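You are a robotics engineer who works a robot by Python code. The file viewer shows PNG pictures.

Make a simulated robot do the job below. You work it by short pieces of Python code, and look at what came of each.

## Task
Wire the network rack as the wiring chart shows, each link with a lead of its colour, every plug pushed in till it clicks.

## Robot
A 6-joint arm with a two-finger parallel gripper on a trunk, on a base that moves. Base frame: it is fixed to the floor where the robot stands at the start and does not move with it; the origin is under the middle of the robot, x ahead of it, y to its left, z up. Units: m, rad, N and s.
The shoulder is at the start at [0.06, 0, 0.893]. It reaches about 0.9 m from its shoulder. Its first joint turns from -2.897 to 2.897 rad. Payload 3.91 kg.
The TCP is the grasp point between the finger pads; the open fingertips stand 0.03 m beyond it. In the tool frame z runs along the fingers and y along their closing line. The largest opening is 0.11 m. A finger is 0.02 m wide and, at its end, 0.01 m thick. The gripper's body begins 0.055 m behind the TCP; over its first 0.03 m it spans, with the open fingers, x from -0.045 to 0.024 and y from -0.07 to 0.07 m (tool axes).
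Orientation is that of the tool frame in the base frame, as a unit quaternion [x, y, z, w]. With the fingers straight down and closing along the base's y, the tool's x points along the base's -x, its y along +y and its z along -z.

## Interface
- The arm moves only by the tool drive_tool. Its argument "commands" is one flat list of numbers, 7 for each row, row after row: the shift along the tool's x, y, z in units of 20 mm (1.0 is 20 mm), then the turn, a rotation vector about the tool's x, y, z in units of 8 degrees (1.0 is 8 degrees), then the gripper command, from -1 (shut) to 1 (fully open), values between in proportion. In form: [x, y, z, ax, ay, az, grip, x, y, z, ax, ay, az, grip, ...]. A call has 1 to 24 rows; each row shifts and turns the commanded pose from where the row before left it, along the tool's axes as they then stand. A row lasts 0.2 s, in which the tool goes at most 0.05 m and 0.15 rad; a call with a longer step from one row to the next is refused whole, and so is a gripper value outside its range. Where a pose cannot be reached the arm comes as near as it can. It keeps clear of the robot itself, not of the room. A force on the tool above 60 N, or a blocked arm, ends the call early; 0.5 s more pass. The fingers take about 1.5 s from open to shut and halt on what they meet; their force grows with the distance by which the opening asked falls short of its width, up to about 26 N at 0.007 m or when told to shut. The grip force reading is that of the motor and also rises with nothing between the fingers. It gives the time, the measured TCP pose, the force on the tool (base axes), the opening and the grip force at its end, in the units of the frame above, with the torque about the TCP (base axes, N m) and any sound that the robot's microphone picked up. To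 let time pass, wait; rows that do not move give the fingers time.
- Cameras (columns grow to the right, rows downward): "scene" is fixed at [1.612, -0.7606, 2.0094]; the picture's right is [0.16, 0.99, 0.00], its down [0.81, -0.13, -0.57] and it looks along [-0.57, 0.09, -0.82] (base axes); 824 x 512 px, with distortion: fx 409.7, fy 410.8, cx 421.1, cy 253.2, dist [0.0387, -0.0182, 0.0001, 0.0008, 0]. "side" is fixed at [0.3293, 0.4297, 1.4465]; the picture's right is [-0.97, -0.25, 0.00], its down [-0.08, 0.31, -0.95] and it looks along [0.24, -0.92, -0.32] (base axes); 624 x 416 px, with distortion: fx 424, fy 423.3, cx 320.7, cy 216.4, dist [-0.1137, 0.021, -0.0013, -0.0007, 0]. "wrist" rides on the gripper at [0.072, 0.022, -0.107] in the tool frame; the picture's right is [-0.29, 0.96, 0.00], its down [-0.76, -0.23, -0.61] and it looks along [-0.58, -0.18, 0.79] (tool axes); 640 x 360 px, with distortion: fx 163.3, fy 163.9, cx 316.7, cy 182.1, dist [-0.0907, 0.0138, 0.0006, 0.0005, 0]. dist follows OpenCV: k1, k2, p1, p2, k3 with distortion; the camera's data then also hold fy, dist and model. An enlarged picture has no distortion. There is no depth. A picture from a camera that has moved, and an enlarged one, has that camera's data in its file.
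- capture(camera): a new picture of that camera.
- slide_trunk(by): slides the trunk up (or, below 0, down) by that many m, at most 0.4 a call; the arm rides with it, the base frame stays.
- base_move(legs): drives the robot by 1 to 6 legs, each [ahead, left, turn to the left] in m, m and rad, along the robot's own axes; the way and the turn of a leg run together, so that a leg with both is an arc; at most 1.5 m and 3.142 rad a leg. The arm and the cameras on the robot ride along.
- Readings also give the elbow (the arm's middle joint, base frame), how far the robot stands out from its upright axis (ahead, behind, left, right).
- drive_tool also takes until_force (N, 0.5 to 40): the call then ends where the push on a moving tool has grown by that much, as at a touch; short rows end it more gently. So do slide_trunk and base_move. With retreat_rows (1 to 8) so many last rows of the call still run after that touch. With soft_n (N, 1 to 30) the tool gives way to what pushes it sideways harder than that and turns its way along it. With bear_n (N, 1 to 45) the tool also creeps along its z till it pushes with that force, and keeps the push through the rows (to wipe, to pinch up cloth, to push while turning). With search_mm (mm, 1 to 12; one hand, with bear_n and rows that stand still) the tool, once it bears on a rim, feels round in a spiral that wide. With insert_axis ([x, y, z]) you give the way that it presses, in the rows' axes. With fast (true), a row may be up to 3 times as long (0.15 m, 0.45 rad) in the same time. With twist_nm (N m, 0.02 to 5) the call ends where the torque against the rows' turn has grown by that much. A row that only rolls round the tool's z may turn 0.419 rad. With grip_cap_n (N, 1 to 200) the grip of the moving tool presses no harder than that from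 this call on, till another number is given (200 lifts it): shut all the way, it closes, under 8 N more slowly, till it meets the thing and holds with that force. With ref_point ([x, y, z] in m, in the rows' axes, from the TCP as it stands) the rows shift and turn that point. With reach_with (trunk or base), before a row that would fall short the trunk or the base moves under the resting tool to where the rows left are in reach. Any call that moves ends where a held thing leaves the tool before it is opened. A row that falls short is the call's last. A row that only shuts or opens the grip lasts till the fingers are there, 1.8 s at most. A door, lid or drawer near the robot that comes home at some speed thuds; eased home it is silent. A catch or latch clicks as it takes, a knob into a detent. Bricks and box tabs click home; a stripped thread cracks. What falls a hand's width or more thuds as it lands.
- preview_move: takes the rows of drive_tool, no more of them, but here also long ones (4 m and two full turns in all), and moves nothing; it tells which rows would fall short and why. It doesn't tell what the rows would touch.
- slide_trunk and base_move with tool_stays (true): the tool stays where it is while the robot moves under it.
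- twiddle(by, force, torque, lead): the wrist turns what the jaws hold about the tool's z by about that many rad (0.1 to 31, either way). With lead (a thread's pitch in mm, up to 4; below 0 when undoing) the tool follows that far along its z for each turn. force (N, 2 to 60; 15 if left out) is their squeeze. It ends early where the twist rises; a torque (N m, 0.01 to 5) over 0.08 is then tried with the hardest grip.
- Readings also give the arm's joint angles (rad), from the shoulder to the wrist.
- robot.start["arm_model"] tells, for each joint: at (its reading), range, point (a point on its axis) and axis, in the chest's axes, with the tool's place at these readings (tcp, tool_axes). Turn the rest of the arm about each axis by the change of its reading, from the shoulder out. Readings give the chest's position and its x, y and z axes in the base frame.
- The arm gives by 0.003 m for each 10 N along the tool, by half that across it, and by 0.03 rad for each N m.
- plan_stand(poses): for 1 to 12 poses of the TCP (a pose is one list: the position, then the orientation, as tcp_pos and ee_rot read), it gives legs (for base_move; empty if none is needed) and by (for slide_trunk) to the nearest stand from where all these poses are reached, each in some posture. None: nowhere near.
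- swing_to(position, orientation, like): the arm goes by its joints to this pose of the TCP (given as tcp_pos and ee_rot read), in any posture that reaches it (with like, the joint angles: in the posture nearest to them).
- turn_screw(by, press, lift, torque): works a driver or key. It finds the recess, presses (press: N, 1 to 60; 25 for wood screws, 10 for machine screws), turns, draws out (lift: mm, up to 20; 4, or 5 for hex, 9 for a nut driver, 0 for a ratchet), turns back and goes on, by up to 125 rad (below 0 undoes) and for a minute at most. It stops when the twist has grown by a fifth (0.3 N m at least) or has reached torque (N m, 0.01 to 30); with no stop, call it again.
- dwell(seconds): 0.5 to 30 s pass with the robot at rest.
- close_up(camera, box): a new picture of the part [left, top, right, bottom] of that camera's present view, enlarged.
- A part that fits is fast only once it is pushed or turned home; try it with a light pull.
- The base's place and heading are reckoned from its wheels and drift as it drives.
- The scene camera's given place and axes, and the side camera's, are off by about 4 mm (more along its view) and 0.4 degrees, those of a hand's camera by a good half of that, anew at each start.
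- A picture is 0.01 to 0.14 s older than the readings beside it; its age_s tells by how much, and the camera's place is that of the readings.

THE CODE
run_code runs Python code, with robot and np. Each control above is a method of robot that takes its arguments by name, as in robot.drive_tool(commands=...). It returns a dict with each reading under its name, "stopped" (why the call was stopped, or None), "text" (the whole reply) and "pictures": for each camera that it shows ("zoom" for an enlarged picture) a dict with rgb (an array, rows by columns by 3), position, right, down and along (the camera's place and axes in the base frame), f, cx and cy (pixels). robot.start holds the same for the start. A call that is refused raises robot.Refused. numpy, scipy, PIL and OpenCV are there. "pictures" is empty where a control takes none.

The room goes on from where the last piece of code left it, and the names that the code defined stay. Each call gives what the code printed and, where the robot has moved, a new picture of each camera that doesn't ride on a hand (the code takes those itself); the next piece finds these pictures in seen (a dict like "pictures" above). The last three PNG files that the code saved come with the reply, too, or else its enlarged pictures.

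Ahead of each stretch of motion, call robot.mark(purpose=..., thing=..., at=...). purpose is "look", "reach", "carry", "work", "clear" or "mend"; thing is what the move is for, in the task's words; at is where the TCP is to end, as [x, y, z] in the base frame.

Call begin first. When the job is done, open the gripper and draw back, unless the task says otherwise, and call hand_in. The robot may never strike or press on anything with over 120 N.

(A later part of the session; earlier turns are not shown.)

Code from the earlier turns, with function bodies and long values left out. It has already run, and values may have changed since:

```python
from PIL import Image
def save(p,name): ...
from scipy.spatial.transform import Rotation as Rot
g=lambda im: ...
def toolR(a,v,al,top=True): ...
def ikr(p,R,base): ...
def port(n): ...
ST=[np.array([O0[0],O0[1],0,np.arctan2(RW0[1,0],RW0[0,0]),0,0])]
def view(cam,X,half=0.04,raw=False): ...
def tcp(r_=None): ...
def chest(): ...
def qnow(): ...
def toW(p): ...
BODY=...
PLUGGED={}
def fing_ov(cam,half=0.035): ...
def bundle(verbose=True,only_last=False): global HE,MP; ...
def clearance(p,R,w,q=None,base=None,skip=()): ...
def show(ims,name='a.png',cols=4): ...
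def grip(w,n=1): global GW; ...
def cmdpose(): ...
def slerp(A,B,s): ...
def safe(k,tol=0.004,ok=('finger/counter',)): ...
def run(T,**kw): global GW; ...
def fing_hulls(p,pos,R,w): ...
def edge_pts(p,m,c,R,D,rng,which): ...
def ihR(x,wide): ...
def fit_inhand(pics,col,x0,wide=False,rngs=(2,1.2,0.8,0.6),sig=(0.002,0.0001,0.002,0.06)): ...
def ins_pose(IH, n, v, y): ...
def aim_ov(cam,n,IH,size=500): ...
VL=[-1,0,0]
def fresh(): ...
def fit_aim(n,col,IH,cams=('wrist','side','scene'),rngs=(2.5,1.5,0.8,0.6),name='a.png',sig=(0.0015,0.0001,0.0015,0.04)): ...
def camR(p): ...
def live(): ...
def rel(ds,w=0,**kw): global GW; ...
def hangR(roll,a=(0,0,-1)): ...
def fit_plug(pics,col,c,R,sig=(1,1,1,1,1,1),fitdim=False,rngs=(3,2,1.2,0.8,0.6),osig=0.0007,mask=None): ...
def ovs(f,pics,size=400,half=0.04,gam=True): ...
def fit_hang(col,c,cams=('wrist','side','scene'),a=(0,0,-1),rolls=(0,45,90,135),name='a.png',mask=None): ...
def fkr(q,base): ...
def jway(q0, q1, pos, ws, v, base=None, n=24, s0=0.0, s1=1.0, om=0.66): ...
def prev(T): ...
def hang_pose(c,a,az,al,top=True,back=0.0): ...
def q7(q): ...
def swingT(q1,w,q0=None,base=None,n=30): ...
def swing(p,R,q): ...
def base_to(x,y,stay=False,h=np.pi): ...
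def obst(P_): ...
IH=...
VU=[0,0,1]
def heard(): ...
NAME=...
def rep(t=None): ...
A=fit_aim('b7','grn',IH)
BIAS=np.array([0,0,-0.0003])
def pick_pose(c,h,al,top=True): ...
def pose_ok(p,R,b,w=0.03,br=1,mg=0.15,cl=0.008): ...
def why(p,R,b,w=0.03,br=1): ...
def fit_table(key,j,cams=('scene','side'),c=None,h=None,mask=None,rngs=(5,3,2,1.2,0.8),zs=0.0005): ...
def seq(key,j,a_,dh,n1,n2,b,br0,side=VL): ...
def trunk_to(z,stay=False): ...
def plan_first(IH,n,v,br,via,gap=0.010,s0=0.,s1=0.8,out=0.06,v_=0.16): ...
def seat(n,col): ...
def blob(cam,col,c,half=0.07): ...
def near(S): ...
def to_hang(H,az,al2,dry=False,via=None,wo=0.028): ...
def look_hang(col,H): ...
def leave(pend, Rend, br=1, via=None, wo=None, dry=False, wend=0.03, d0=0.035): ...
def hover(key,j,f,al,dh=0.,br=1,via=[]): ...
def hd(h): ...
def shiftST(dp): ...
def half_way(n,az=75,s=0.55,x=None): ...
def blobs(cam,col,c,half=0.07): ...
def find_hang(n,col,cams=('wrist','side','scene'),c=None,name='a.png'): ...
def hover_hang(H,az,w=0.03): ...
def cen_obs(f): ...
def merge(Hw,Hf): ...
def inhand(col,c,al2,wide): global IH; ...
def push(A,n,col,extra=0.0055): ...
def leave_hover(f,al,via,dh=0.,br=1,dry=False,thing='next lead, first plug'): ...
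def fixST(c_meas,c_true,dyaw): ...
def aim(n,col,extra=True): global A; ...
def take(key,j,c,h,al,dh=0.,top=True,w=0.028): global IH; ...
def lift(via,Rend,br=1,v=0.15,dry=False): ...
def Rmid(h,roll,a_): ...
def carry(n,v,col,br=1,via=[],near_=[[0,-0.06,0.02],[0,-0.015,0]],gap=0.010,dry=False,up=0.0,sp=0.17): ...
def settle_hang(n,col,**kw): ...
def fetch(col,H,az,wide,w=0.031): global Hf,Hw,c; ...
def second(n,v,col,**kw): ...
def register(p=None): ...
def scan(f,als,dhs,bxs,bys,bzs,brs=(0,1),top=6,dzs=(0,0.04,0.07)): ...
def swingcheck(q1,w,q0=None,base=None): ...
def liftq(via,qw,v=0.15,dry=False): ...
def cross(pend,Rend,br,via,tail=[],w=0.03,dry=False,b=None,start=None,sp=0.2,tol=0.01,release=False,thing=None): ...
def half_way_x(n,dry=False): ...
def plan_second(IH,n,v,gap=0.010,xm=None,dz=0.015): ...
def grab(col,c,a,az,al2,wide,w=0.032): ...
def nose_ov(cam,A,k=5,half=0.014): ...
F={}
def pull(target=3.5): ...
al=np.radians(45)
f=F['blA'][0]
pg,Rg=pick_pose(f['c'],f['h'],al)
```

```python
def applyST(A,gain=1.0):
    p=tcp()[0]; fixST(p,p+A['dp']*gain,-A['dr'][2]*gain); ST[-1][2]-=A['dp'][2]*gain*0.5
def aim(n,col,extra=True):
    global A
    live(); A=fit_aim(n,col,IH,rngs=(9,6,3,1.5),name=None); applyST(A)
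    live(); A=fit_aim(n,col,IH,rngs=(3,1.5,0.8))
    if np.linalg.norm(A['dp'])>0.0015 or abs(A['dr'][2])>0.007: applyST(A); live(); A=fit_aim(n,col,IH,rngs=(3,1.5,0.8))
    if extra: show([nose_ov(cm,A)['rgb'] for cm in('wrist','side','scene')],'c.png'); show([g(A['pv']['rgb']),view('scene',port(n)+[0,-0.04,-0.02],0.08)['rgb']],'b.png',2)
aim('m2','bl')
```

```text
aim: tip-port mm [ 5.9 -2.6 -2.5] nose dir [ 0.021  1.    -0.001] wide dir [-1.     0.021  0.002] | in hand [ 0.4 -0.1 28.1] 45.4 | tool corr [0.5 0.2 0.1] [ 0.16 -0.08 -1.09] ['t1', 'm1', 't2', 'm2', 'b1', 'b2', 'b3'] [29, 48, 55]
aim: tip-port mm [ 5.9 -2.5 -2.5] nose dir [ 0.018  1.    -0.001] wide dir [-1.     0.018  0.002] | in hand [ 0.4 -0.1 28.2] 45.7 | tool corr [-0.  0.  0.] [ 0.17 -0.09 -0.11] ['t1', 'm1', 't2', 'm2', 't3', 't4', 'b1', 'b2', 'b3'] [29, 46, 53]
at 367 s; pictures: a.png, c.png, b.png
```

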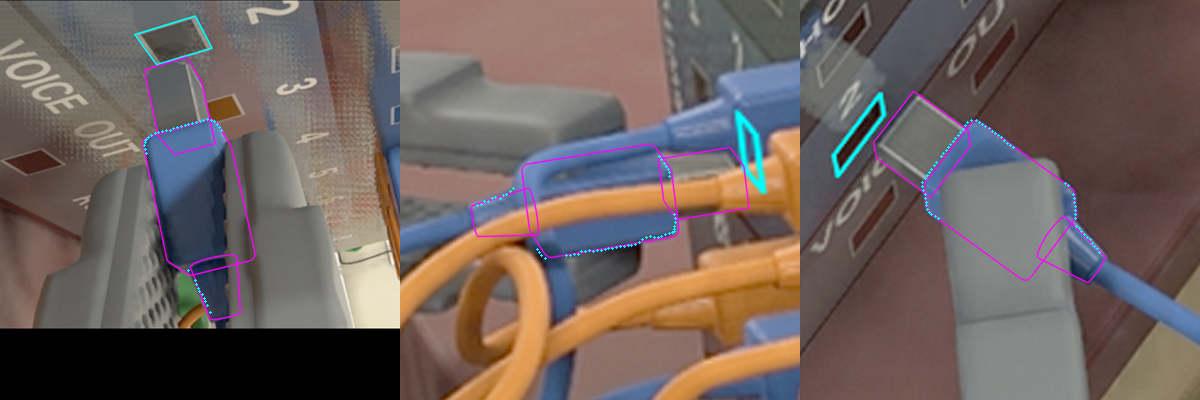

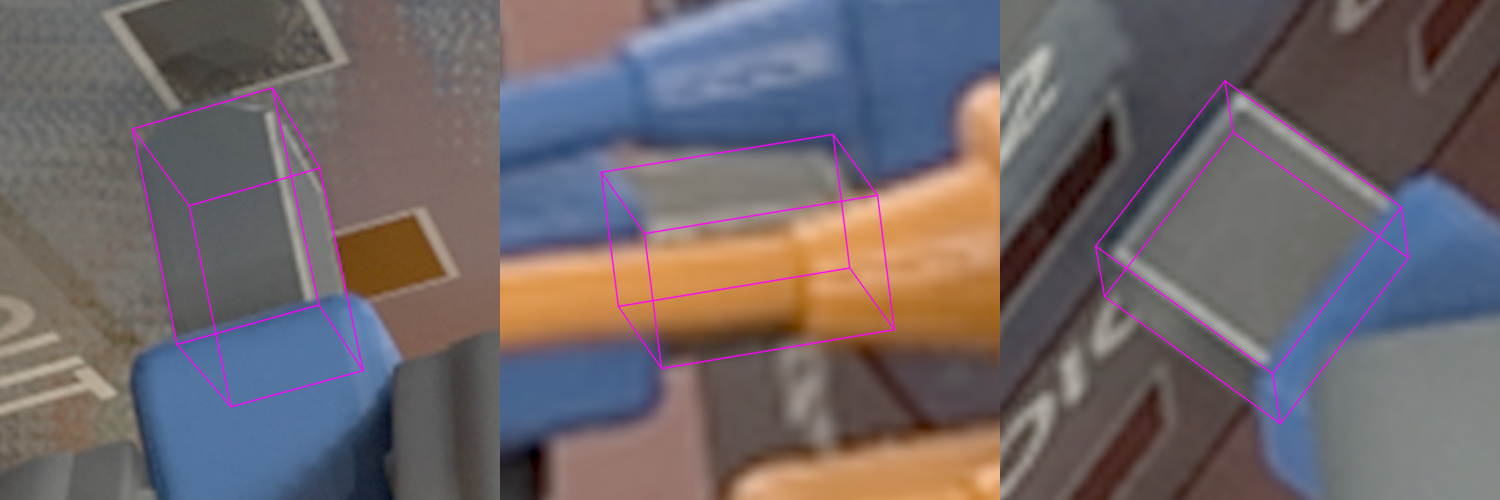

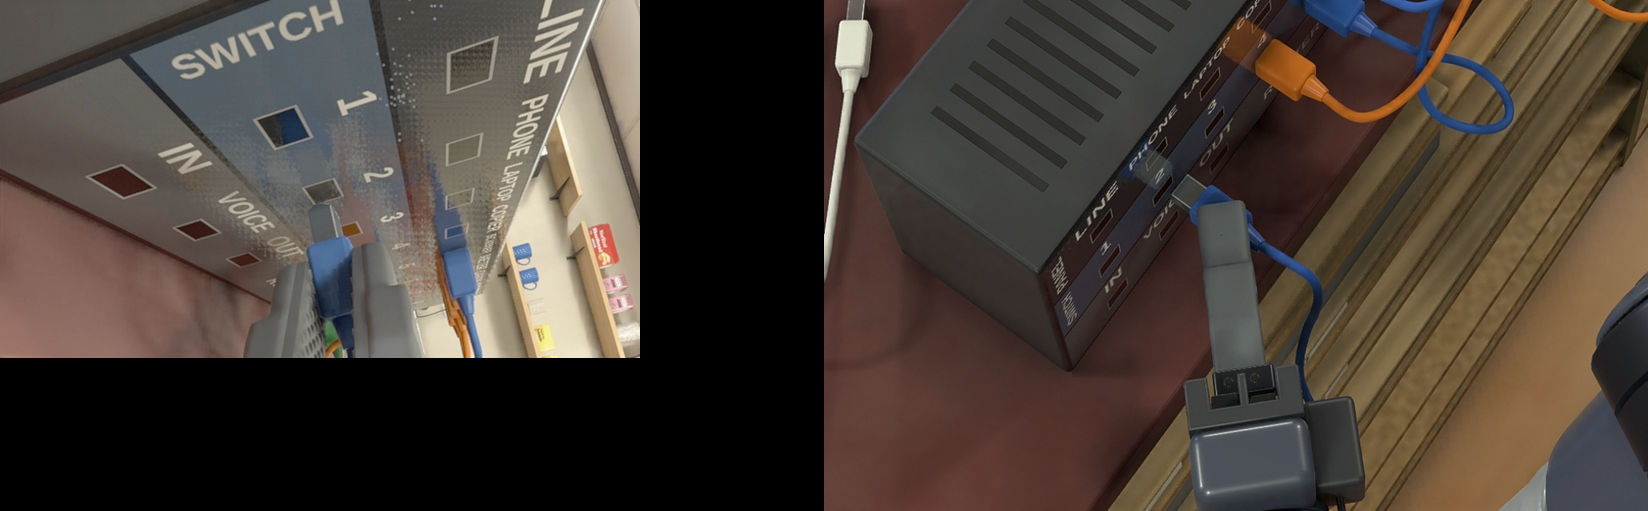

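```python
def push(A,n,col,extra=0.0055):
    p0,R0=tcp(); e=A['tip']-BIAS; gap=-e[1]-0.001; adv=max(0,gap-0.003)
    rv=np.cross(A['R'][:,0],[0,1,0]); ang_=np.linalg.norm(rv); rv=rv if ang_>0.012 else rv*0
    m=max(2,int(np.ceil(max(adv/0.004,np.hypot(e[0],e[2])/0.002,np.linalg.norm(rv)/0.02)))); tot=gap-adv+0.0145+extra; k=int(np.ceil(tot/0.002))
    tip=p0+R0@(A['x'][:3]+ihR(A['x'],A['wide'])[:,0]*0.0251); T=[(p0,R0,0)]
    for s in np.arange(1,m+1)/m:
        D=Rot.from_rotvec(rv*s).as_matrix(); T.append((tip+s*np.array([-e[0],adv,-e[2]])+D@(p0-tip),D@R0,0))
    if gap<0.004: T.append(T[-1])
    p1,R1,_=T[-1]; T+=[(p1+[0,tot*s,0],R1,0) for s in np.arange(1,k+1)/k]
    robot.mark(purpose='work',thing='push the plug into '+NAME[n],at=toW(T[-1][0]-[0,extra,0]))
    run(T,until_force=24)
    return any('snap' in l or 'click' in l for l in heard())
if seat('m2','bl'):
    Image.open('a.png').save('b.png')
    if half_way('m2',az=65): H=settle_hang('m2','bl')
```

```text
t 370.0 tcp [-0.1158 -0.0344  0.9474] F [  0.4 -13.1  -1.6] w 0.0131 gf 25.6 | err mm [-1.1 -8.3  0.1] deg [ 0.01 -0.23 -0.71]
   > heard: snap
t 370.9 tcp [-0.1153 -0.0347  0.9474] F [-2.3  1.2 -0.8] w 0.0131 gf 26.1 meanF [-2.5  1.2 -0.9]
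aim: tip-port mm [-0.  14.2 -0. ] nose dir [-0.017  1.    -0.   ] wide dir [-1.    -0.017 -0.002] | in hand [ 0.6 -0.1 29. ] 46.6 | tool corr [ 0.8  1.6 -0.2] [ 0.18 -0.11  0.02] ['t1', 'm1', 't2', 'm2', 'b1', 'b2'] [14, 4, 27]
SEATED m2 SWITCH 2
rows 16 limit margin 0.25 max dq 0.08 min|j5| 1.23 q end [ 0.22  1.48  1.47  1.74 -1.23  0.27] 
  clear [((0.0049, 0), 'finger/rack'), ((0.0058, 2), 'finger/plug m2'), ((0.0117, 0), 'body/counter'), ((0.0379, 0), 'finger/counter'), ((0.0542, 0), 'body/rack')]
t 371.5 tcp [-0.1136 -0.0346  0.9485] F [ 0.3  0.1 -0.5] w 0.0270 gf 0.1 meanF [-1.2  0.7 -0.6]
t 375.5 tcp [-0.128  -0.1829  0.7935] F [ 0.1 -0.1  0.6] w 0.0391 gf 0.2 | err mm [ 0.7 -2.9 -0.9] deg [ 0.23 -0.1  -0.19]
['scene', 'side', 'wrist'] [-0.0801 -0.0679  0.6652]
hang [-0.0808 -0.0683  0.6679] a [-0.12  0.   -0.99] wide az 157 rms 0.240 [96, 81, 117]
hang [-0.0805 -0.0678  0.6678] a [-0.14  0.01 -0.99] wide az 77 rms 0.328 [72, 68, 111]
centre [-0.0814 -0.0686  0.6681]
at 376 s; pictures: scene, side, b.png, a.png
```

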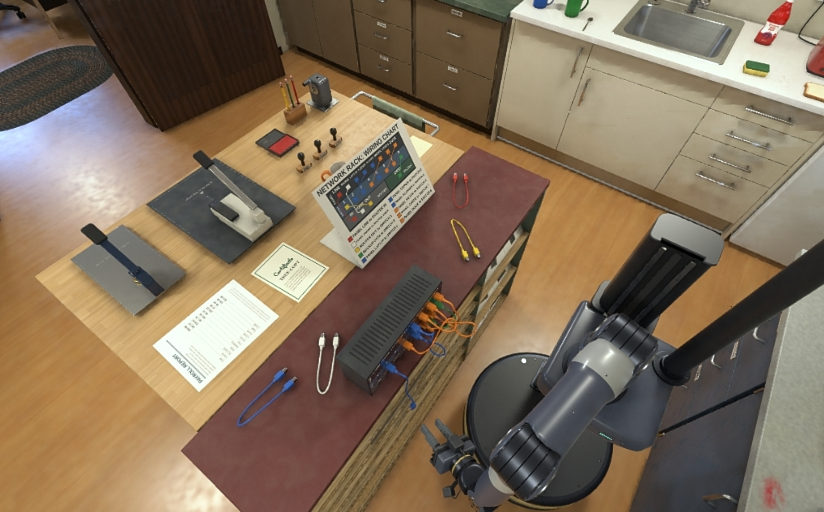

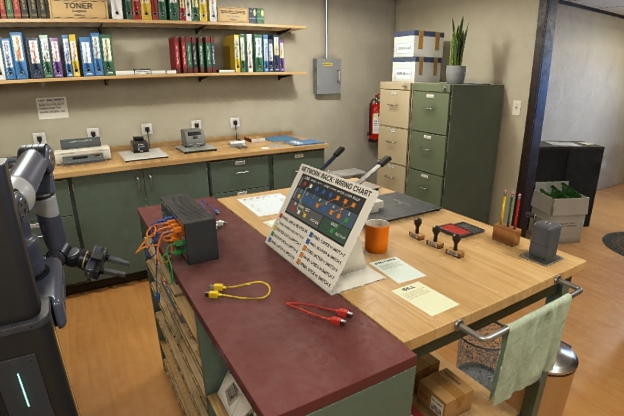

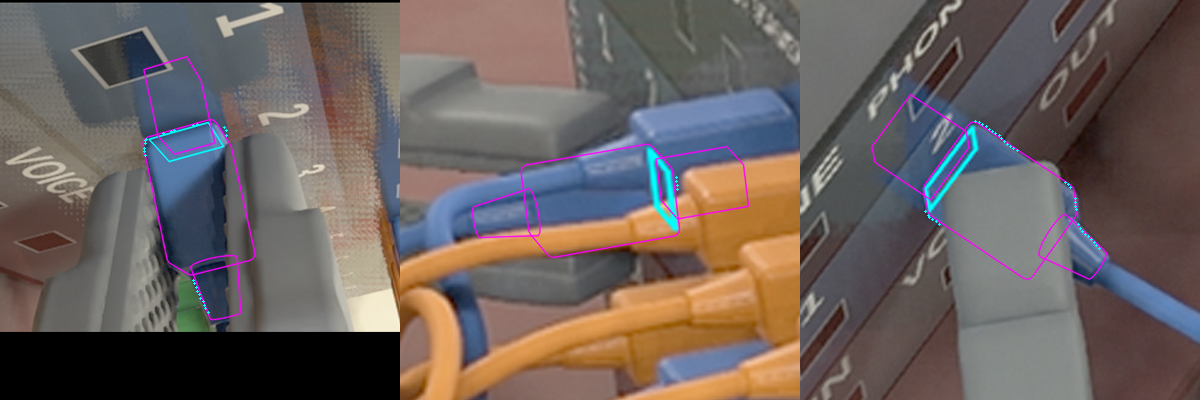

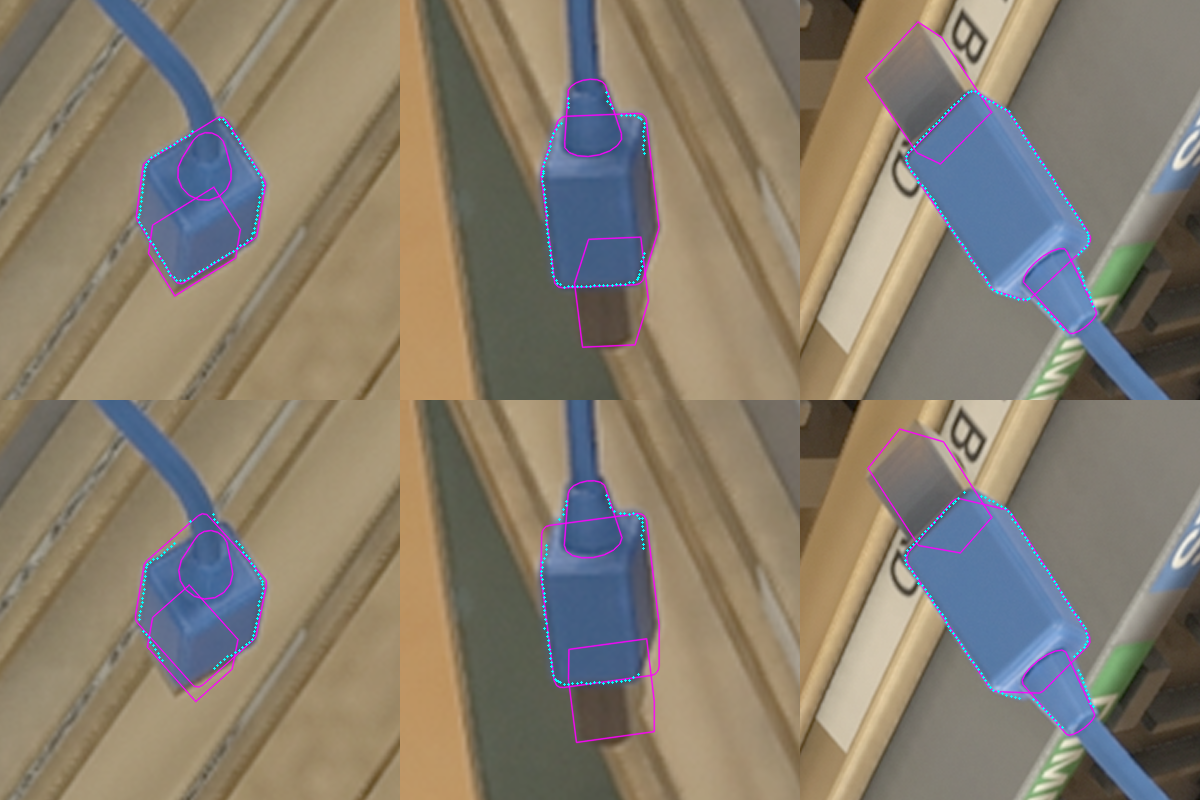

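```python
print(tcp(), chest(), PLUGGED)
print(H)
import inspect
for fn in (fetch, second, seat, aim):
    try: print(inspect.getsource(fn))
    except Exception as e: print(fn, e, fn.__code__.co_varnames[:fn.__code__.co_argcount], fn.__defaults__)
```

```text
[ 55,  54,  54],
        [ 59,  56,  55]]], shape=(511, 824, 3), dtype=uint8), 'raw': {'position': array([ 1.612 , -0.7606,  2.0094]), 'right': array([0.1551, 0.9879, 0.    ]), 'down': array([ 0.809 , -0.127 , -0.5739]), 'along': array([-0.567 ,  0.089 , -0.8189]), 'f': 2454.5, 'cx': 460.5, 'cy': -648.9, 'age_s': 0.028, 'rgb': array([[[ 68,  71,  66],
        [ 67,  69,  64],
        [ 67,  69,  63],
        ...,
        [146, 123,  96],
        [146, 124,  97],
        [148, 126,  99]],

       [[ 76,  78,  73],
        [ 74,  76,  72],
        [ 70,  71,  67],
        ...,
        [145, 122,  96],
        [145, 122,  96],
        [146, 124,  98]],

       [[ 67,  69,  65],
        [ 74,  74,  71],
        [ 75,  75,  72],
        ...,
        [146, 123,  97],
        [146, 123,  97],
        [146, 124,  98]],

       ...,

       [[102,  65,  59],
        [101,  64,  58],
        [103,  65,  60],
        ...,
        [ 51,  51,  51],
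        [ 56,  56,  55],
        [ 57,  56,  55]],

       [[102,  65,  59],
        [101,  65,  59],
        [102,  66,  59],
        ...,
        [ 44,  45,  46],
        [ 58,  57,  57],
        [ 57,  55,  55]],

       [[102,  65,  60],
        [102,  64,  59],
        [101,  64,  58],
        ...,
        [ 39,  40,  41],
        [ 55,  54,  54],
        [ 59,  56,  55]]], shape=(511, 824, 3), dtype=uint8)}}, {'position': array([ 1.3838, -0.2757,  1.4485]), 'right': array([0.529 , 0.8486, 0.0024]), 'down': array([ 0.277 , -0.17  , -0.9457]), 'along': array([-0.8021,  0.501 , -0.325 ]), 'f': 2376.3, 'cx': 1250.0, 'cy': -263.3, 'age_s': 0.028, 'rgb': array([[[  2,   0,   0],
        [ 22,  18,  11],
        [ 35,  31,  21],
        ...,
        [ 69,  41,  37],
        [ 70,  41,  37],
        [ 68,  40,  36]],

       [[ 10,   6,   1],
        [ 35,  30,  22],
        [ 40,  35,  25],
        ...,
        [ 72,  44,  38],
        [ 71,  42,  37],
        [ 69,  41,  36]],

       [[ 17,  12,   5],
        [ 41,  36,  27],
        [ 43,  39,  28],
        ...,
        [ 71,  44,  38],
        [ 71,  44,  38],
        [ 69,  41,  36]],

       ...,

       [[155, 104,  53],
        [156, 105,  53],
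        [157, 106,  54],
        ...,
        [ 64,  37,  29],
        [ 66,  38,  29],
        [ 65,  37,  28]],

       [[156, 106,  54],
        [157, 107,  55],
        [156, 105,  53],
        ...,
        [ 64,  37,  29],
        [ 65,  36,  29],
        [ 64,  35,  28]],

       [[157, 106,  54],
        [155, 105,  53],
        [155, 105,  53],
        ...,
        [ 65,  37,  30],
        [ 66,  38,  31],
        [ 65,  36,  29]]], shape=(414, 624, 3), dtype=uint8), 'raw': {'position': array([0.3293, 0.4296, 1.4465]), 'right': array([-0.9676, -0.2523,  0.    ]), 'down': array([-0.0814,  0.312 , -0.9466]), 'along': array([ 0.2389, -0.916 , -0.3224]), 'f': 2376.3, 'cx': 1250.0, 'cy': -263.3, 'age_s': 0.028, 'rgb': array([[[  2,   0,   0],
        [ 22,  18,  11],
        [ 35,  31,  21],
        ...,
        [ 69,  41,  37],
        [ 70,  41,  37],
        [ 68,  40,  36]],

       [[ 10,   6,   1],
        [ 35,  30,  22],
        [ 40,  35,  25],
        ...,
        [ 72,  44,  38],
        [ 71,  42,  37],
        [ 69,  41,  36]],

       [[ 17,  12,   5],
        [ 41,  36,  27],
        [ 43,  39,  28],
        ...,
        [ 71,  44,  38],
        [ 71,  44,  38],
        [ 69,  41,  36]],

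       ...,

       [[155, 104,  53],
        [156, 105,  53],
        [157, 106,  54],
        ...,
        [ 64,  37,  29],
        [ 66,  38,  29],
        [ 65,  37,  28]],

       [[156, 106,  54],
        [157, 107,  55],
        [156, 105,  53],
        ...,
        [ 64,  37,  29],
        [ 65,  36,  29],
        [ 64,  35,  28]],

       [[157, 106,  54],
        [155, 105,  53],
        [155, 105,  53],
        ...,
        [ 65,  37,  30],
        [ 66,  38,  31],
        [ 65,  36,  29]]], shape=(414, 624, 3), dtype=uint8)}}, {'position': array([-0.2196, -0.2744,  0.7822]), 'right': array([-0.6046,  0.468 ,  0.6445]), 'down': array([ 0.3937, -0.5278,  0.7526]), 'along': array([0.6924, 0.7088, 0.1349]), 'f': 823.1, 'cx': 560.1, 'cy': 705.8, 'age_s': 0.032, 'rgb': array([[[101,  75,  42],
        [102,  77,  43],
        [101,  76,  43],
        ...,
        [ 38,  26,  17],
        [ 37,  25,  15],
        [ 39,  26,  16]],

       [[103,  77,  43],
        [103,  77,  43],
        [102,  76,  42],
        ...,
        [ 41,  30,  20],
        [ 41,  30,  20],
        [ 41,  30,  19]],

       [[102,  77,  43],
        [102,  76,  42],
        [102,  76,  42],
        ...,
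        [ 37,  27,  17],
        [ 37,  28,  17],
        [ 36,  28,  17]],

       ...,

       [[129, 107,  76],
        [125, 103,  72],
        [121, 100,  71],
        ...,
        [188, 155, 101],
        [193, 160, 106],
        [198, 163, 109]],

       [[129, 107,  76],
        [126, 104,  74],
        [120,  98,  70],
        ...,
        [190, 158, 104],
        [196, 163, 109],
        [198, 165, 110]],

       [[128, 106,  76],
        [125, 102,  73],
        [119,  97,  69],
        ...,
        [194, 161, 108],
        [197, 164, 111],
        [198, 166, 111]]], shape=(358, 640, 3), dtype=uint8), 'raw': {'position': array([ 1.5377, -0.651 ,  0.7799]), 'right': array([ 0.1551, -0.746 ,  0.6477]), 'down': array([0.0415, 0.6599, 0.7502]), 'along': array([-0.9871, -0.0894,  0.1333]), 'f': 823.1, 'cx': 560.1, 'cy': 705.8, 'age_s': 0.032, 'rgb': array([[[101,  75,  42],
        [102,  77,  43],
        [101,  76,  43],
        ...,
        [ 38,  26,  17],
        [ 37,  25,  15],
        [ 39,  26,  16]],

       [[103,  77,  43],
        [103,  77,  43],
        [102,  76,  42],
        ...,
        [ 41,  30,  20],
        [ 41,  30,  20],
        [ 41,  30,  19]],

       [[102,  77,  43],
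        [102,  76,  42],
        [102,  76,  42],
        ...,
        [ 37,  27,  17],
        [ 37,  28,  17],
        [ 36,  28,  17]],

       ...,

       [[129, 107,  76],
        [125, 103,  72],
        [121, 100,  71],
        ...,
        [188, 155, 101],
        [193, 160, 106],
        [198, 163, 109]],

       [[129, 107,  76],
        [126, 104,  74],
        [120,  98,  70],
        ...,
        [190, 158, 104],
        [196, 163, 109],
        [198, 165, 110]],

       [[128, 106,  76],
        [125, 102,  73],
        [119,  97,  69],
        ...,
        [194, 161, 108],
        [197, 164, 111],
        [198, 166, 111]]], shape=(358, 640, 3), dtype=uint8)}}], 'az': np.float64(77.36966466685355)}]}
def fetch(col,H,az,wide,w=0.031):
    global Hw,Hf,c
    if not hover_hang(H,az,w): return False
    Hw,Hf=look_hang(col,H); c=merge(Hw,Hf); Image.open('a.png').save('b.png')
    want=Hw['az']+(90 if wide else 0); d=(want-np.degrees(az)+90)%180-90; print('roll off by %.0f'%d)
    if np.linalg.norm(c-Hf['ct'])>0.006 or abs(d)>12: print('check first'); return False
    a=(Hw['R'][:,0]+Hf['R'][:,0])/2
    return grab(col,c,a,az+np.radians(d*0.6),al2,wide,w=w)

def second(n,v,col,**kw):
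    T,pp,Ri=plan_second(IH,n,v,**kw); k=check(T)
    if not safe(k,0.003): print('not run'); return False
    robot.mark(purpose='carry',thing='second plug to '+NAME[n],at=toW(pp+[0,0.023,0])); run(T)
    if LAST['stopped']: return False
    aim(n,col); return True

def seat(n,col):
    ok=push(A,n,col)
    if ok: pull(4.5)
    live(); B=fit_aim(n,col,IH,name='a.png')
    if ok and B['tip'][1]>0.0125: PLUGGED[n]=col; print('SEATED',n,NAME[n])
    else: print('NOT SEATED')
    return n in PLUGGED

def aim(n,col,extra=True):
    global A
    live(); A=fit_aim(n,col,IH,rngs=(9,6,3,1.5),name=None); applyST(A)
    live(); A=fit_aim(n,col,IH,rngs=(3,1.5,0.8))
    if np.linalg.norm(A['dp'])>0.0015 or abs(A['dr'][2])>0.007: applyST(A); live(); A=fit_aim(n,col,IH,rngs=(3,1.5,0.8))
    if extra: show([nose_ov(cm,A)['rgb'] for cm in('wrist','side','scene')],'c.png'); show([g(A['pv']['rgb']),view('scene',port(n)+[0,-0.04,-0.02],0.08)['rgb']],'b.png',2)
at 376 s; pictures: none, as the robot has not moved
```

```python
print(np.round(H['c'],4), H['az'])
if fetch('bl',H,np.radians(67),True): second('t4',VU,'bl',xm=-0.06)
```

```text
[-0.0814 -0.0686  0.6681] 157.30516634180927
rows 7 limit margin 0.58 max dq 0.11 min|j5| 0.72 q end [ 0.55  1.46  1.51  1.48 -0.72 -0.08] 
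  clear [((0.0476, 7), 'finger/counter'), ((0.0825, 7), 'body/counter'), ((0.1401, 7), 'body/rack'), ((0.1527, 2), 'finger/rack'), ((0.1535, 7), 'forearm/counter')]
t 378.2 tcp [-0.0959 -0.1172  0.7217] F [-0.4 -0.3 -0.7] w 0.0306 gf 0.0 | err mm [-0.1  0.3  0.7] deg [ 0.02  0.27 -0.26]
hang [-0.083  -0.0653  0.6525] a [-0.12 -0.01 -0.99] wide az 159 rms 0.249 [86, 83]
hang [-0.0827 -0.0676  0.6674] a [-0.13 -0.   -0.99] wide az 157 rms 0.108 [104]
fixed [-0.0817 -0.0686  0.6678] [array([ 0.6, -0.2]), array([0.6, 0.5])] merged [-0.0829 -0.068   0.6676] shift [-1.3  0.6 -0.2]
roll off by -0
rows 6 limit margin 0.51 max dq 0.02 min|j5| 0.69 q end [ 0.62  1.55  1.4   1.43 -0.69 -0.11] 
  clear [((0.0175, 6), 'finger/counter'), ((0.0515, 6), 'body/counter'), ((0.1219, 6), 'forearm/counter'), ((0.1373, 2), 'body/rack'), ((0.1514, 6), 'cam/counter')]
t 380.4 tcp [-0.0867 -0.0908  0.6884] F [-0.8  0.6  0.1] w 0.0306 gf 0.0 | err mm [ 2.  -3.4  0.6] deg [ 0.24 -0.25 -0.06]
t 381.2 tcp [-0.0865 -0.0913  0.6889] F [-0.1  0.1 -0.7] w 0.0150 gf 26.0 meanF [0.3 0.  0.2]
prior [-0.8  0.  30. ]
in hand mm [-1.6  -0.15 28.37] deg 46.7 cam offsets [ 0.  -0.   0.   0.2 -0.1 -0.5 -0.2  0.2 -0. ] [8, 38, 33]
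rows 29 limit margin 0.50 max dq 0.14 min|j5| 0.45 q end [ 0.88  0.58  1.98  1.46 -0.45  2.22] 
  clear [((0.0198, 29), 'finger/plug t5'), ((0.0247, 0), 'finger/counter'), ((0.0255, 29), 'finger/rack'), ((0.0344, 29), 'finger/plug m4'), ((0.0398, 29), 'finger/plug m5')]
t 388.7 tcp [-0.0172 -0.0565  1.0122] F [ 0.7 -0.6  0.8] w 0.0151 gf 26.1 | err mm [ 1.6 -3.1 -0.8] deg [ 0.1   0.01 -0.  ]
aim: tip-port mm [  3.9  -8.9 -12.1] nose dir [-0.002  0.997 -0.083] wide dir [ 1.     0.002 -0.004] | in hand [-6.7  0.1 40.6] 41.5 | tool corr [ 3.1 -0.8  4.1] [ 0.24  0.32 -0.  ] ['t2', 't3', 't4'] [26, 40, 53]
aim: tip-port mm [  0.9 -11.3  -1.4] nose dir [ 0.004  0.999 -0.04 ] wide dir [ 1.    -0.004  0.006] | in hand [-1.1 -0.1 28.3] 44.4 | tool corr [-3.3  2.1 -0.9] [-0.14 -0.25 -0.32] ['t1', 't2', 't3', 't4'] [25, 27, 58]
aim: tip-port mm [  0.8 -11.3  -1.6] nose dir [ 0.003  0.999 -0.04 ] wide dir [ 1.    -0.002  0.004] | in hand [-1.  -0.1 28. ] 44.4 | tool corr [-0.1  0.2 -0.9] [-0.11 -0.13  0.07] ['t1', 'm1', 't2', 't3', 'm3', 't4', 'b2'] [25, 26, 58]
at 389 s; pictures: scene, side, a.png, c.png, b.png
```

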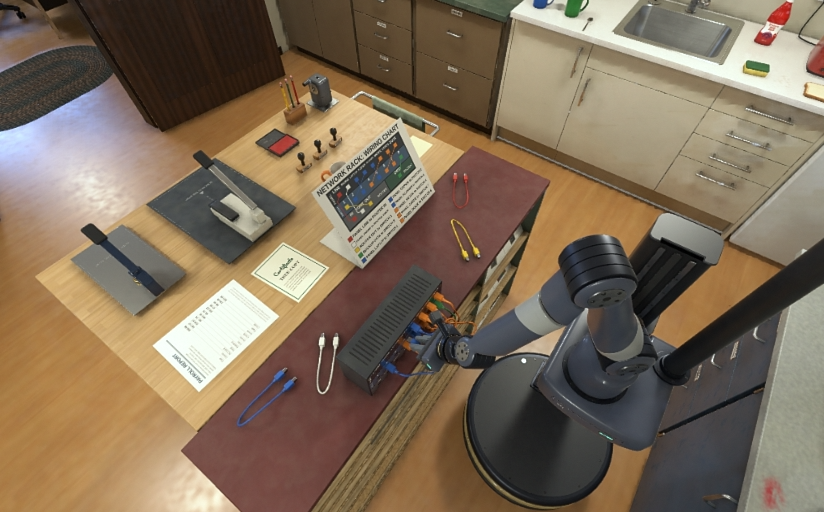

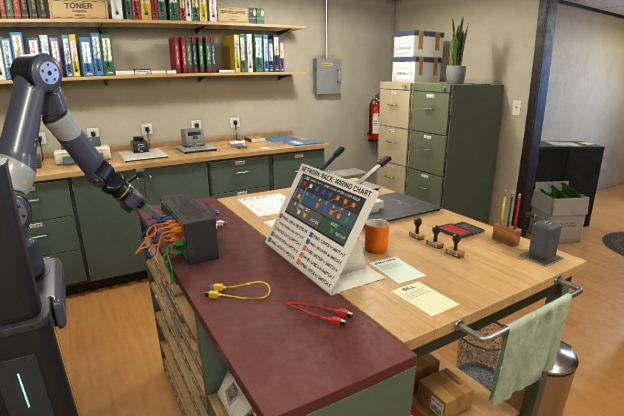

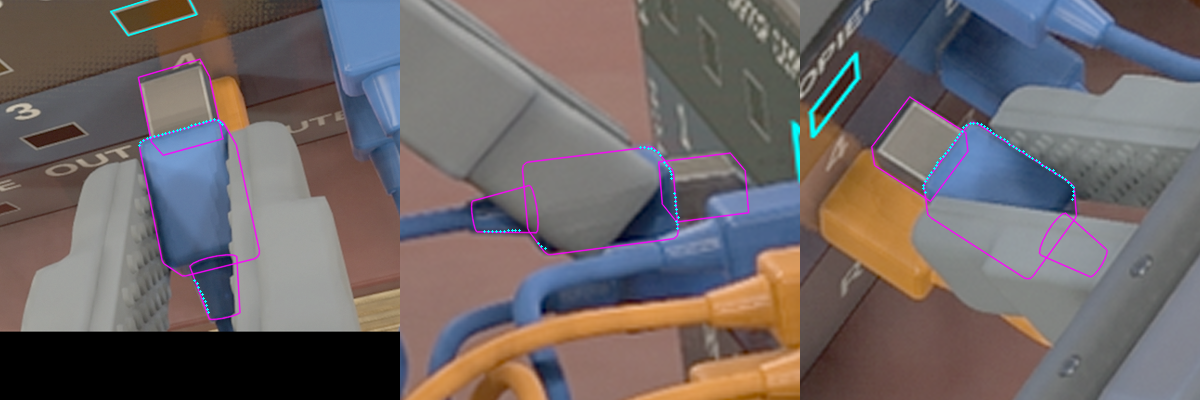

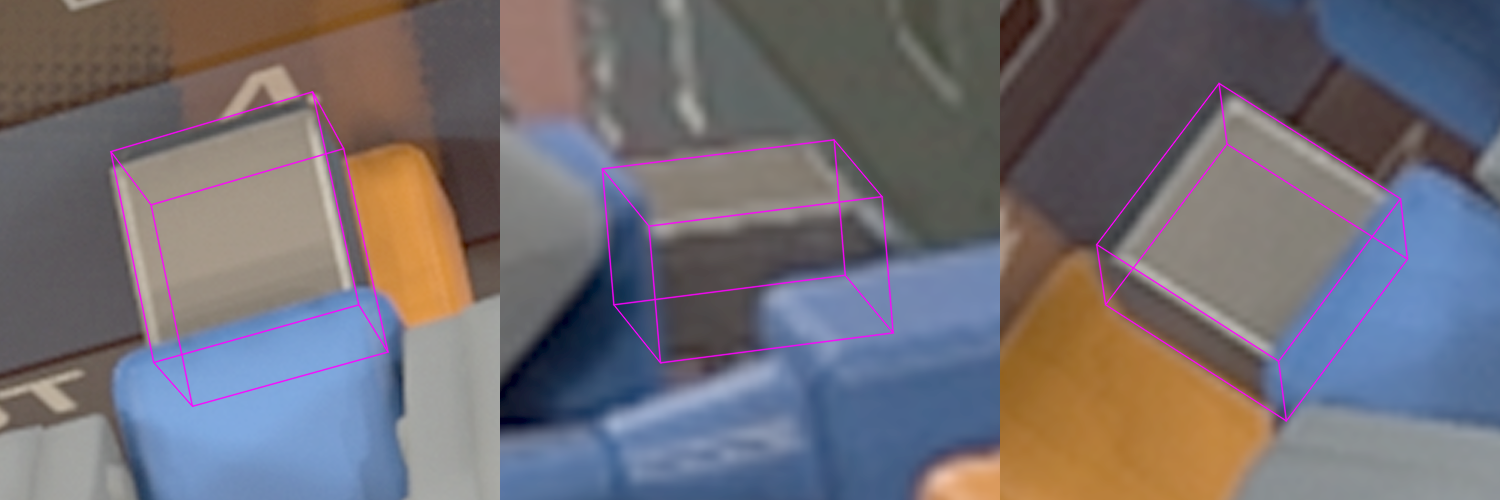

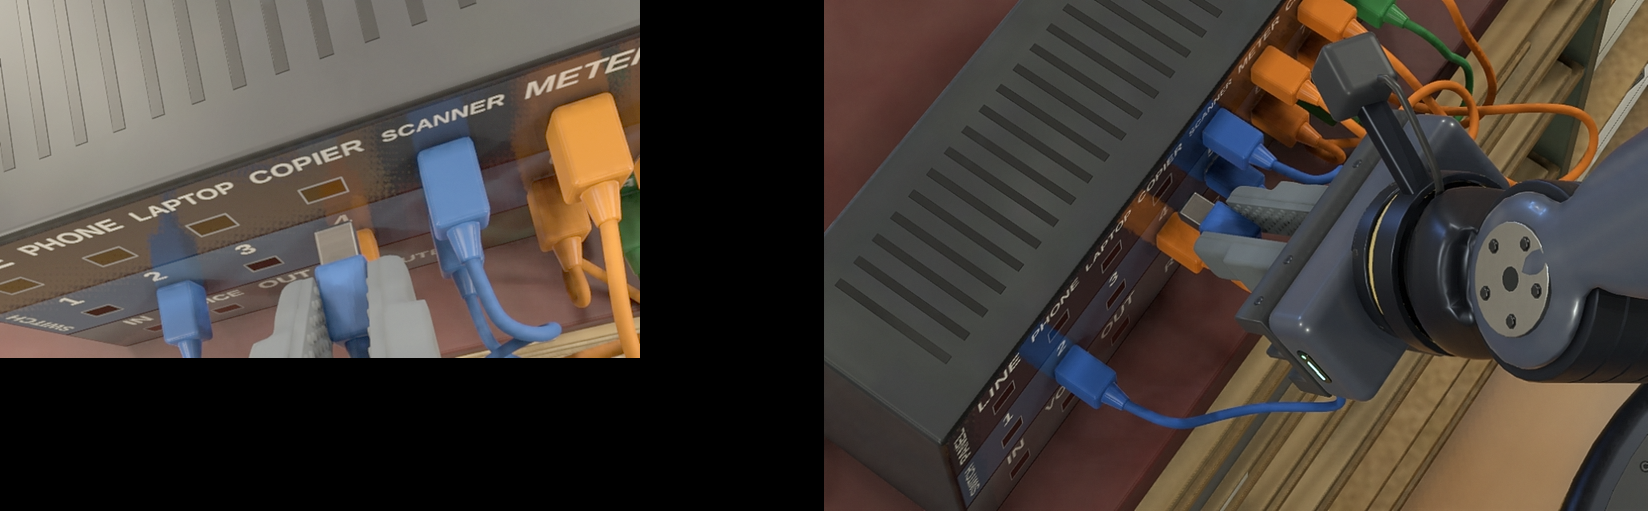

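```python
seat('t4','bl')
```

```text
t 391.8 tcp [-0.0195 -0.0325  1.0138] F [-0.9 -9.5  3. ] w 0.0151 gf 26.4 | err mm [-0.6 -6.8  1.3] deg [-0.2   0.09 -0.01]
   > heard: snap
t 392.7 tcp [-0.0196 -0.0327  1.0134] F [1.1 4.1 0.6] w 0.0150 gf 26.1 meanF [0.7 3.7 0.4]
aim: tip-port mm [-0.2 13.5  1. ] nose dir [0.004 1.    0.027] wide dir [ 1.    -0.005  0.006] | in hand [-0.7 -0.1 27.7] 45.5 | tool corr [-0.2  0.2 -1.7] [-0.09 -0.22  0.09] ['t1', 'm1', 't2', 't3'] [9, 8, 36]
SEATED t4 PANEL COPIER
at 393 s; pictures: scene, side, a.png
```

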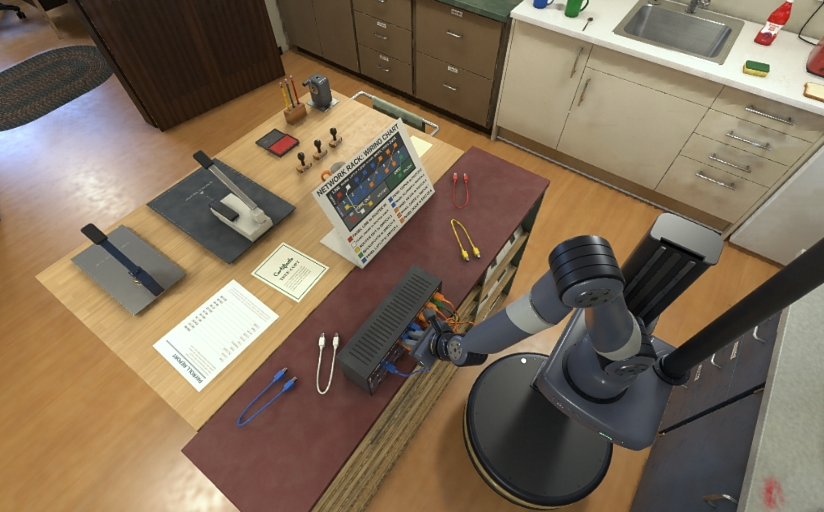

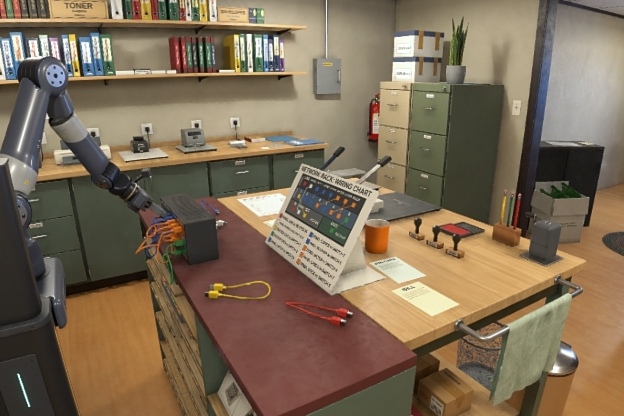

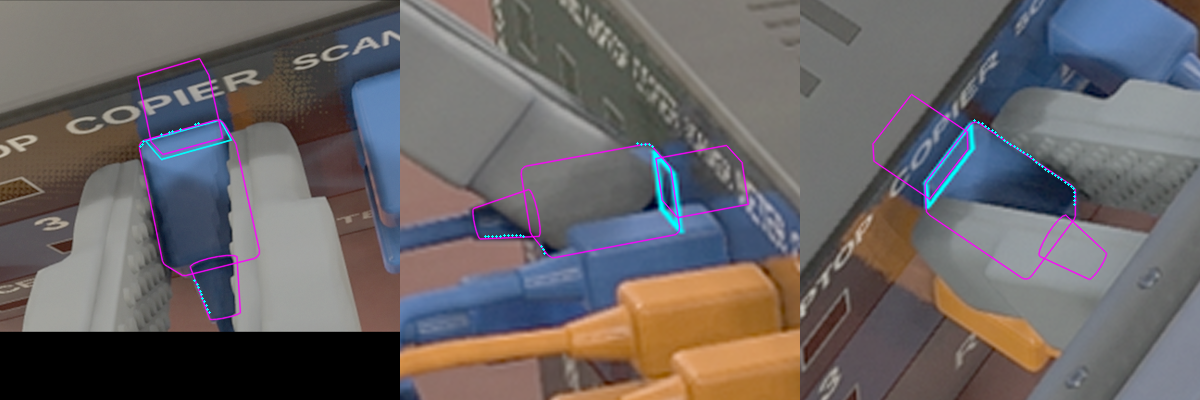

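```python
f=fit_table('wht',0); f1=fit_table('wht',1)
show(ovs(f,f['pics'],400)+ovs(f1,f1['pics'],400))
print(chest(), qnow())
for bx in (0.10,0.14,0.18,0.22):
  for by in (-0.42,-0.39):
    for a_ in (45,50):
        p,R=pick_pose(f['c'],f['h'],np.radians(a_)); print(bx,by,a_,why(p,R,(bx,by,np.pi,1.14)))
for bx in (0.14,0.18,0.22):
  for by in (-0.455,-0.42):
    seq('wht',0,45,0,'t2','b2',(bx,by,np.pi,1.14),1)
```

```text
wht 0 ('scene', 'side') [-0.132   0.2128  0.8899] heading 35.2 rms 0.15 [88, 60]
wht 1 ('scene', 'side') [-0.1088  0.1806  0.8897] heading 35.0 rms 0.15 [90, 13]
(np.float64(0.2501346977099583), np.float64(-0.45373647409651313), np.float64(3.123145147381571), np.float64(1.1411710063516278)) [ 0.897  0.62   1.948  1.347 -0.471  2.314]
0.1 -0.42 45 [ 1.05  1.33  0.78  2.25 -1.13  1.92] m0.61 body/rack 0.012
0.1 -0.42 50 [ 1.08  1.31  0.78  2.35 -1.11  1.84] m0.52 body/rack 0.012
0.1 -0.39 45 [ 1.03  1.27  0.93  2.23 -1.1   2.  ] m0.64 body/rack 0.012
0.1 -0.39 50 [ 1.05  1.25  0.93  2.32 -1.06  1.93] m0.54 body/rack 0.012
0.14 -0.42 45 [ 1.    1.39  0.64  2.29 -1.22  1.89] m0.57 body/rack 0.012
0.14 -0.42 50 [ 1.02  1.37  0.65  2.38 -1.19  1.82] m0.48 body/rack 0.012
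0.14 -0.39 45 [ 0.97  1.32  0.81  2.27 -1.18  1.98] m0.59 body/rack 0.012
0.14 -0.39 50 [ 1.    1.3   0.81  2.36 -1.14  1.91] m0.51 body/rack 0.012
0.18 -0.42 45 [ 0.95  1.48  0.46  2.32 -1.32  1.84] m0.43 body/rack 0.012
0.18 -0.42 50 [ 0.97  1.45  0.48  2.41 -1.29  1.79] m0.44 body/rack 0.012
0.18 -0.39 45 [ 0.92  1.39  0.65  2.31 -1.27  1.94] m0.55 body/rack 0.012
0.18 -0.39 50 [ 0.94  1.36  0.67  2.39 -1.23  1.89] m0.47 body/rack 0.012
0.22 -0.42 45 [ 0.9   1.61  0.18  2.35 -1.46  1.76] m0.15 body/rack 0.012
0.22 -0.42 50 [ 0.92  1.57  0.22  2.44 -1.43  1.74] m0.18 body/rack 0.012
0.22 -0.39 45 [ 0.87  1.48  0.45  2.34 -1.37  1.89] m0.42 body/rack 0.012
0.22 -0.39 50 [ 0.9   1.45  0.48  2.42 -1.34  1.85] m0.44 body/rack 0.012
0.14 -0.455 1.14 [ 2.3 -1.3  1.8] 0.40 | [ 1.7 -1.6  1.1] 0.39 | [ 1.8 -1.7  1.3] 0.36 | [ 1.1 -0.9  0.1] 0.59 | [ 0.8 -0.6  2.9] 0.15
0.14 -0.42 1.14 [ 2.3 -1.2  1.9] 0.59 | [ 1.7 -1.6  1.2] 0.37 | [ 1.9 -1.7  1.3] 0.35 | [ 1.2 -0.9  0.2] 0.57 | [ 0.8 -0.6  2.9] 0.08
0.18 -0.455 1.14 [ 2.3 -1.4  1.7] 0.14 | [ 1.7 -1.6  1.1] 0.36 | [ 1.8 -1.7  1.2] 0.32 | [ 1.3 -0.9  0. ] 0.60 | [ 1.  -0.6  2.7] 0.27
0.18 -0.42 1.14 [ 2.3 -1.3  1.8] 0.46 | [ 1.8 -1.7  1.1] 0.34 | [ 1.9 -1.7  1.2] 0.30 | [ 1.3 -0.9  0.1] 0.59 | [ 1.  -0.6  2.8] 0.19
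0.22 -0.455 1.14 far | [ 1.7 -1.7  1. ] 0.32 | [ 1.9 -1.7  1.1] 0.27 | [ 1.4 -0.9 -0.1] 0.60 | [ 1.2 -0.5  2.6] 0.41
0.22 -0.42 1.14 [ 2.3 -1.4  1.8] 0.21 | [ 1.8 -1.7  1. ] 0.30 | [ 1.9 -1.8  1.1] 0.25 | [ 1.5 -0.9 -0. ] 0.60 | [ 1.2 -0.6  2.7] 0.32
at 393 s; pictures: a.png
```

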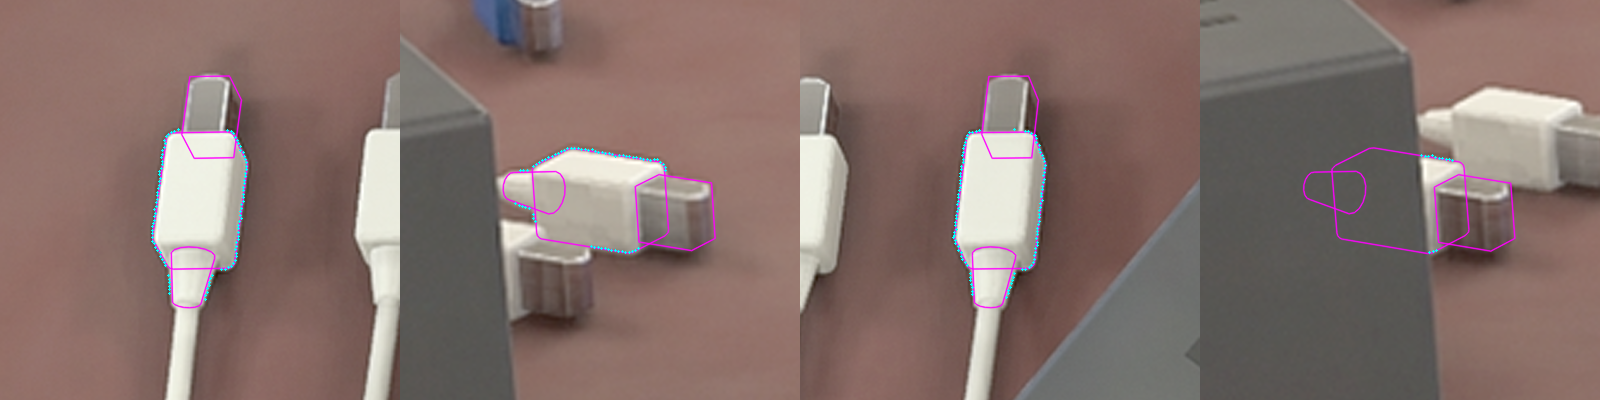

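```python
print(BODY.min(0),BODY.max(0),len(BODY))
for z in np.unique(np.round(BODY[:,2],3)):
    m=np.abs(BODY[:,2]-z)<6e-4; print(z,BODY[m,:2].min(0),BODY[m,:2].max(0))
b=(0.18,-0.41,np.pi,1.14)
for dh in (0,-5,-10):
  for a_ in (45,50,55):
    p,R=pick_pose(f['c'],f['h']+np.radians(dh),np.radians(a_)); S=ikr(p,R,b); d=clearance(p,R,0.028,S[1],b)
    P_=BODY@R.T+p; i=np.argmin(obst(P_)['rack'])
    print(dh,a_,sorted([(round(v,3),k) for k,v in d.items()])[:4],BODY[i],np.round(P_[i],3))
```

```text
[-0.046 -0.058 -0.175] [ 0.037  0.058 -0.055] 914
-0.175 [-0.037 -0.037] [0.037 0.037]
-0.153 [-0.037 -0.037] [0.037 0.037]
-0.13 [-0.037 -0.037] [0.037 0.037]
-0.108 [-0.037 -0.058] [0.037 0.058]
-0.101 [-0.026 -0.058] [0.026 0.058]
-0.1 [-0.046 -0.017] [-0.024  0.017]
-0.095 [-0.026 -0.058] [0.026 0.058]
-0.092 [-0.046 -0.017] [-0.024  0.017]
-0.088 [-0.026 -0.058] [0.026 0.058]
-0.085 [-0.046 -0.017] [-0.024  0.017]
-0.082 [-0.026 -0.058] [0.026 0.058]
-0.078 [-0.046 -0.017] [-0.024  0.017]
-0.075 [-0.026 -0.058] [0.026 0.058]
-0.07 [-0.046 -0.017] [-0.024  0.017]
-0.068 [-0.024 -0.055] [0.024 0.055]
-0.062 [-0.046 -0.055] [0.024 0.055]
-0.055 [-0.046 -0.055] [0.024 0.055]
0 45 [(0.001, 'finger/counter'), (0.012, 'body/rack'), (0.036, 'body/counter'), (0.041, 'forearm/rack')] [-0.026   0.058  -0.0816] [-0.176  0.111  0.95 ]
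0 50 [(0.001, 'finger/counter'), (0.012, 'body/rack'), (0.043, 'body/counter'), (0.044, 'forearm/rack')] [-0.0111  0.058  -0.108 ] [-0.176  0.111  0.988]
0 55 [(0.001, 'finger/counter'), (0.012, 'body/rack'), (0.046, 'forearm/rack'), (0.05, 'body/counter')] [-0.026   0.058  -0.1014] [-0.176  0.111  0.981]
-5 45 [(0.001, 'finger/counter'), (0.02, 'body/rack'), (0.036, 'body/counter'), (0.039, 'forearm/rack')] [-0.0037  0.058  -0.0948] [-0.18   0.118  0.975]
-5 50 [(0.001, 'finger/counter'), (0.02, 'body/rack'), (0.043, 'body/counter'), (0.044, 'forearm/rack')] [-0.0037  0.058  -0.108 ] [-0.18   0.118  0.992]
-5 55 [(0.001, 'finger/counter'), (0.02, 'body/rack'), (0.047, 'forearm/rack'), (0.05, 'body/counter')] [-0.0186  0.058  -0.1014] [-0.179  0.118  0.985]
-10 45 [(0.001, 'finger/counter'), (0.027, 'body/rack'), (0.032, 'forearm/rack'), (0.036, 'body/counter')] [ 0.0186  0.058  -0.108 ] [-0.182  0.125  1.   ]
-10 50 [(0.001, 'finger/counter'), (0.027, 'body/rack'), (0.04, 'forearm/rack'), (0.043, 'body/counter')] [-0.0111  0.058  -0.0882] [-0.182  0.125  0.972]
-10 55 [(0.001, 'finger/counter'), (0.027, 'body/rack'), (0.046, 'forearm/rack'), (0.05, 'body/counter')] [-0.0111  0.058  -0.1014] [-0.182  0.125  0.99 ]
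at 393 s; pictures: none, as the robot has not moved
```

```python
al=np.radians(47); dh=np.radians(-8)
pg,Rg=pick_pose(f['c'],f['h']+dh,al); print(pg)
if leave(np.array([-0.09,0.02,1.11]),Rg,via=[[-0.04,-0.08,1.09]],wo=0.025):
    robot.mark(purpose='reach',thing='white lead, first plug',at=toW(pg)); base_to(0.18,-0.41)
    hover('wht',0,f,al,dh,1,via=[[-0.165,0.175,1.07]])
```

```text
[-0.1484  0.2044  0.9113]
rows 15 limit margin 0.43 max dq 0.14 min|j5| 0.47 q end [ 0.77  0.89  0.99  2.43 -1.54  2.01] 
  clear [((0.0026, 0), 'finger/rack'), ((0.0044, 2), 'finger/plug t4'), ((0.0074, 0), 'finger/plug t5'), ((0.032, 0), 'finger/plug m4'), ((0.0326, 0), 'finger/plug m5')]
t 394.2 tcp [-0.0196 -0.0329  1.0136] F [ 0.1 -0.9  0. ] w 0.0246 gf 0.0 meanF [ 0.1  0.7 -0.3]
t 398.4 tcp [-0.0894  0.0169  1.1096] F [-0.4  0.5  1.2] w 0.0296 gf 0.1 | err mm [ 0.6 -3.1 -0.4] deg [-0.33 -0.21  0.25]
t 399.8 tcp [-0.1567  0.0625  1.1096] F [ 0.2 -0.2  0.4] w 0.0296 gf 0.0
  base [ 0.182 -0.409  3.123  1.141] q [ 0.771  0.887  1.004  2.436 -1.538  2.002]
rows 10 limit margin 0.33 max dq 0.12 min|j5| 1.49 q end [ 0.93  1.45  0.37  2.4  -1.49  1.85] 
  clear [((0.0234, 8), 'body/rack'), ((0.0379, 3), 'finger/rack'), ((0.0413, 10), 'finger/counter'), ((0.0709, 10), 'forearm/rack'), ((0.0786, 10), 'cam/rack')]
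t 402.1 tcp [-0.1467  0.2041  0.9518] F [ 0.2  0.3 -0.4] w 0.0288 gf 0.1 | err mm [ 1.8 -0.3  0.4] deg [ 0.08  0.01 -0.31]
at 402 s; pictures: scene, side
```

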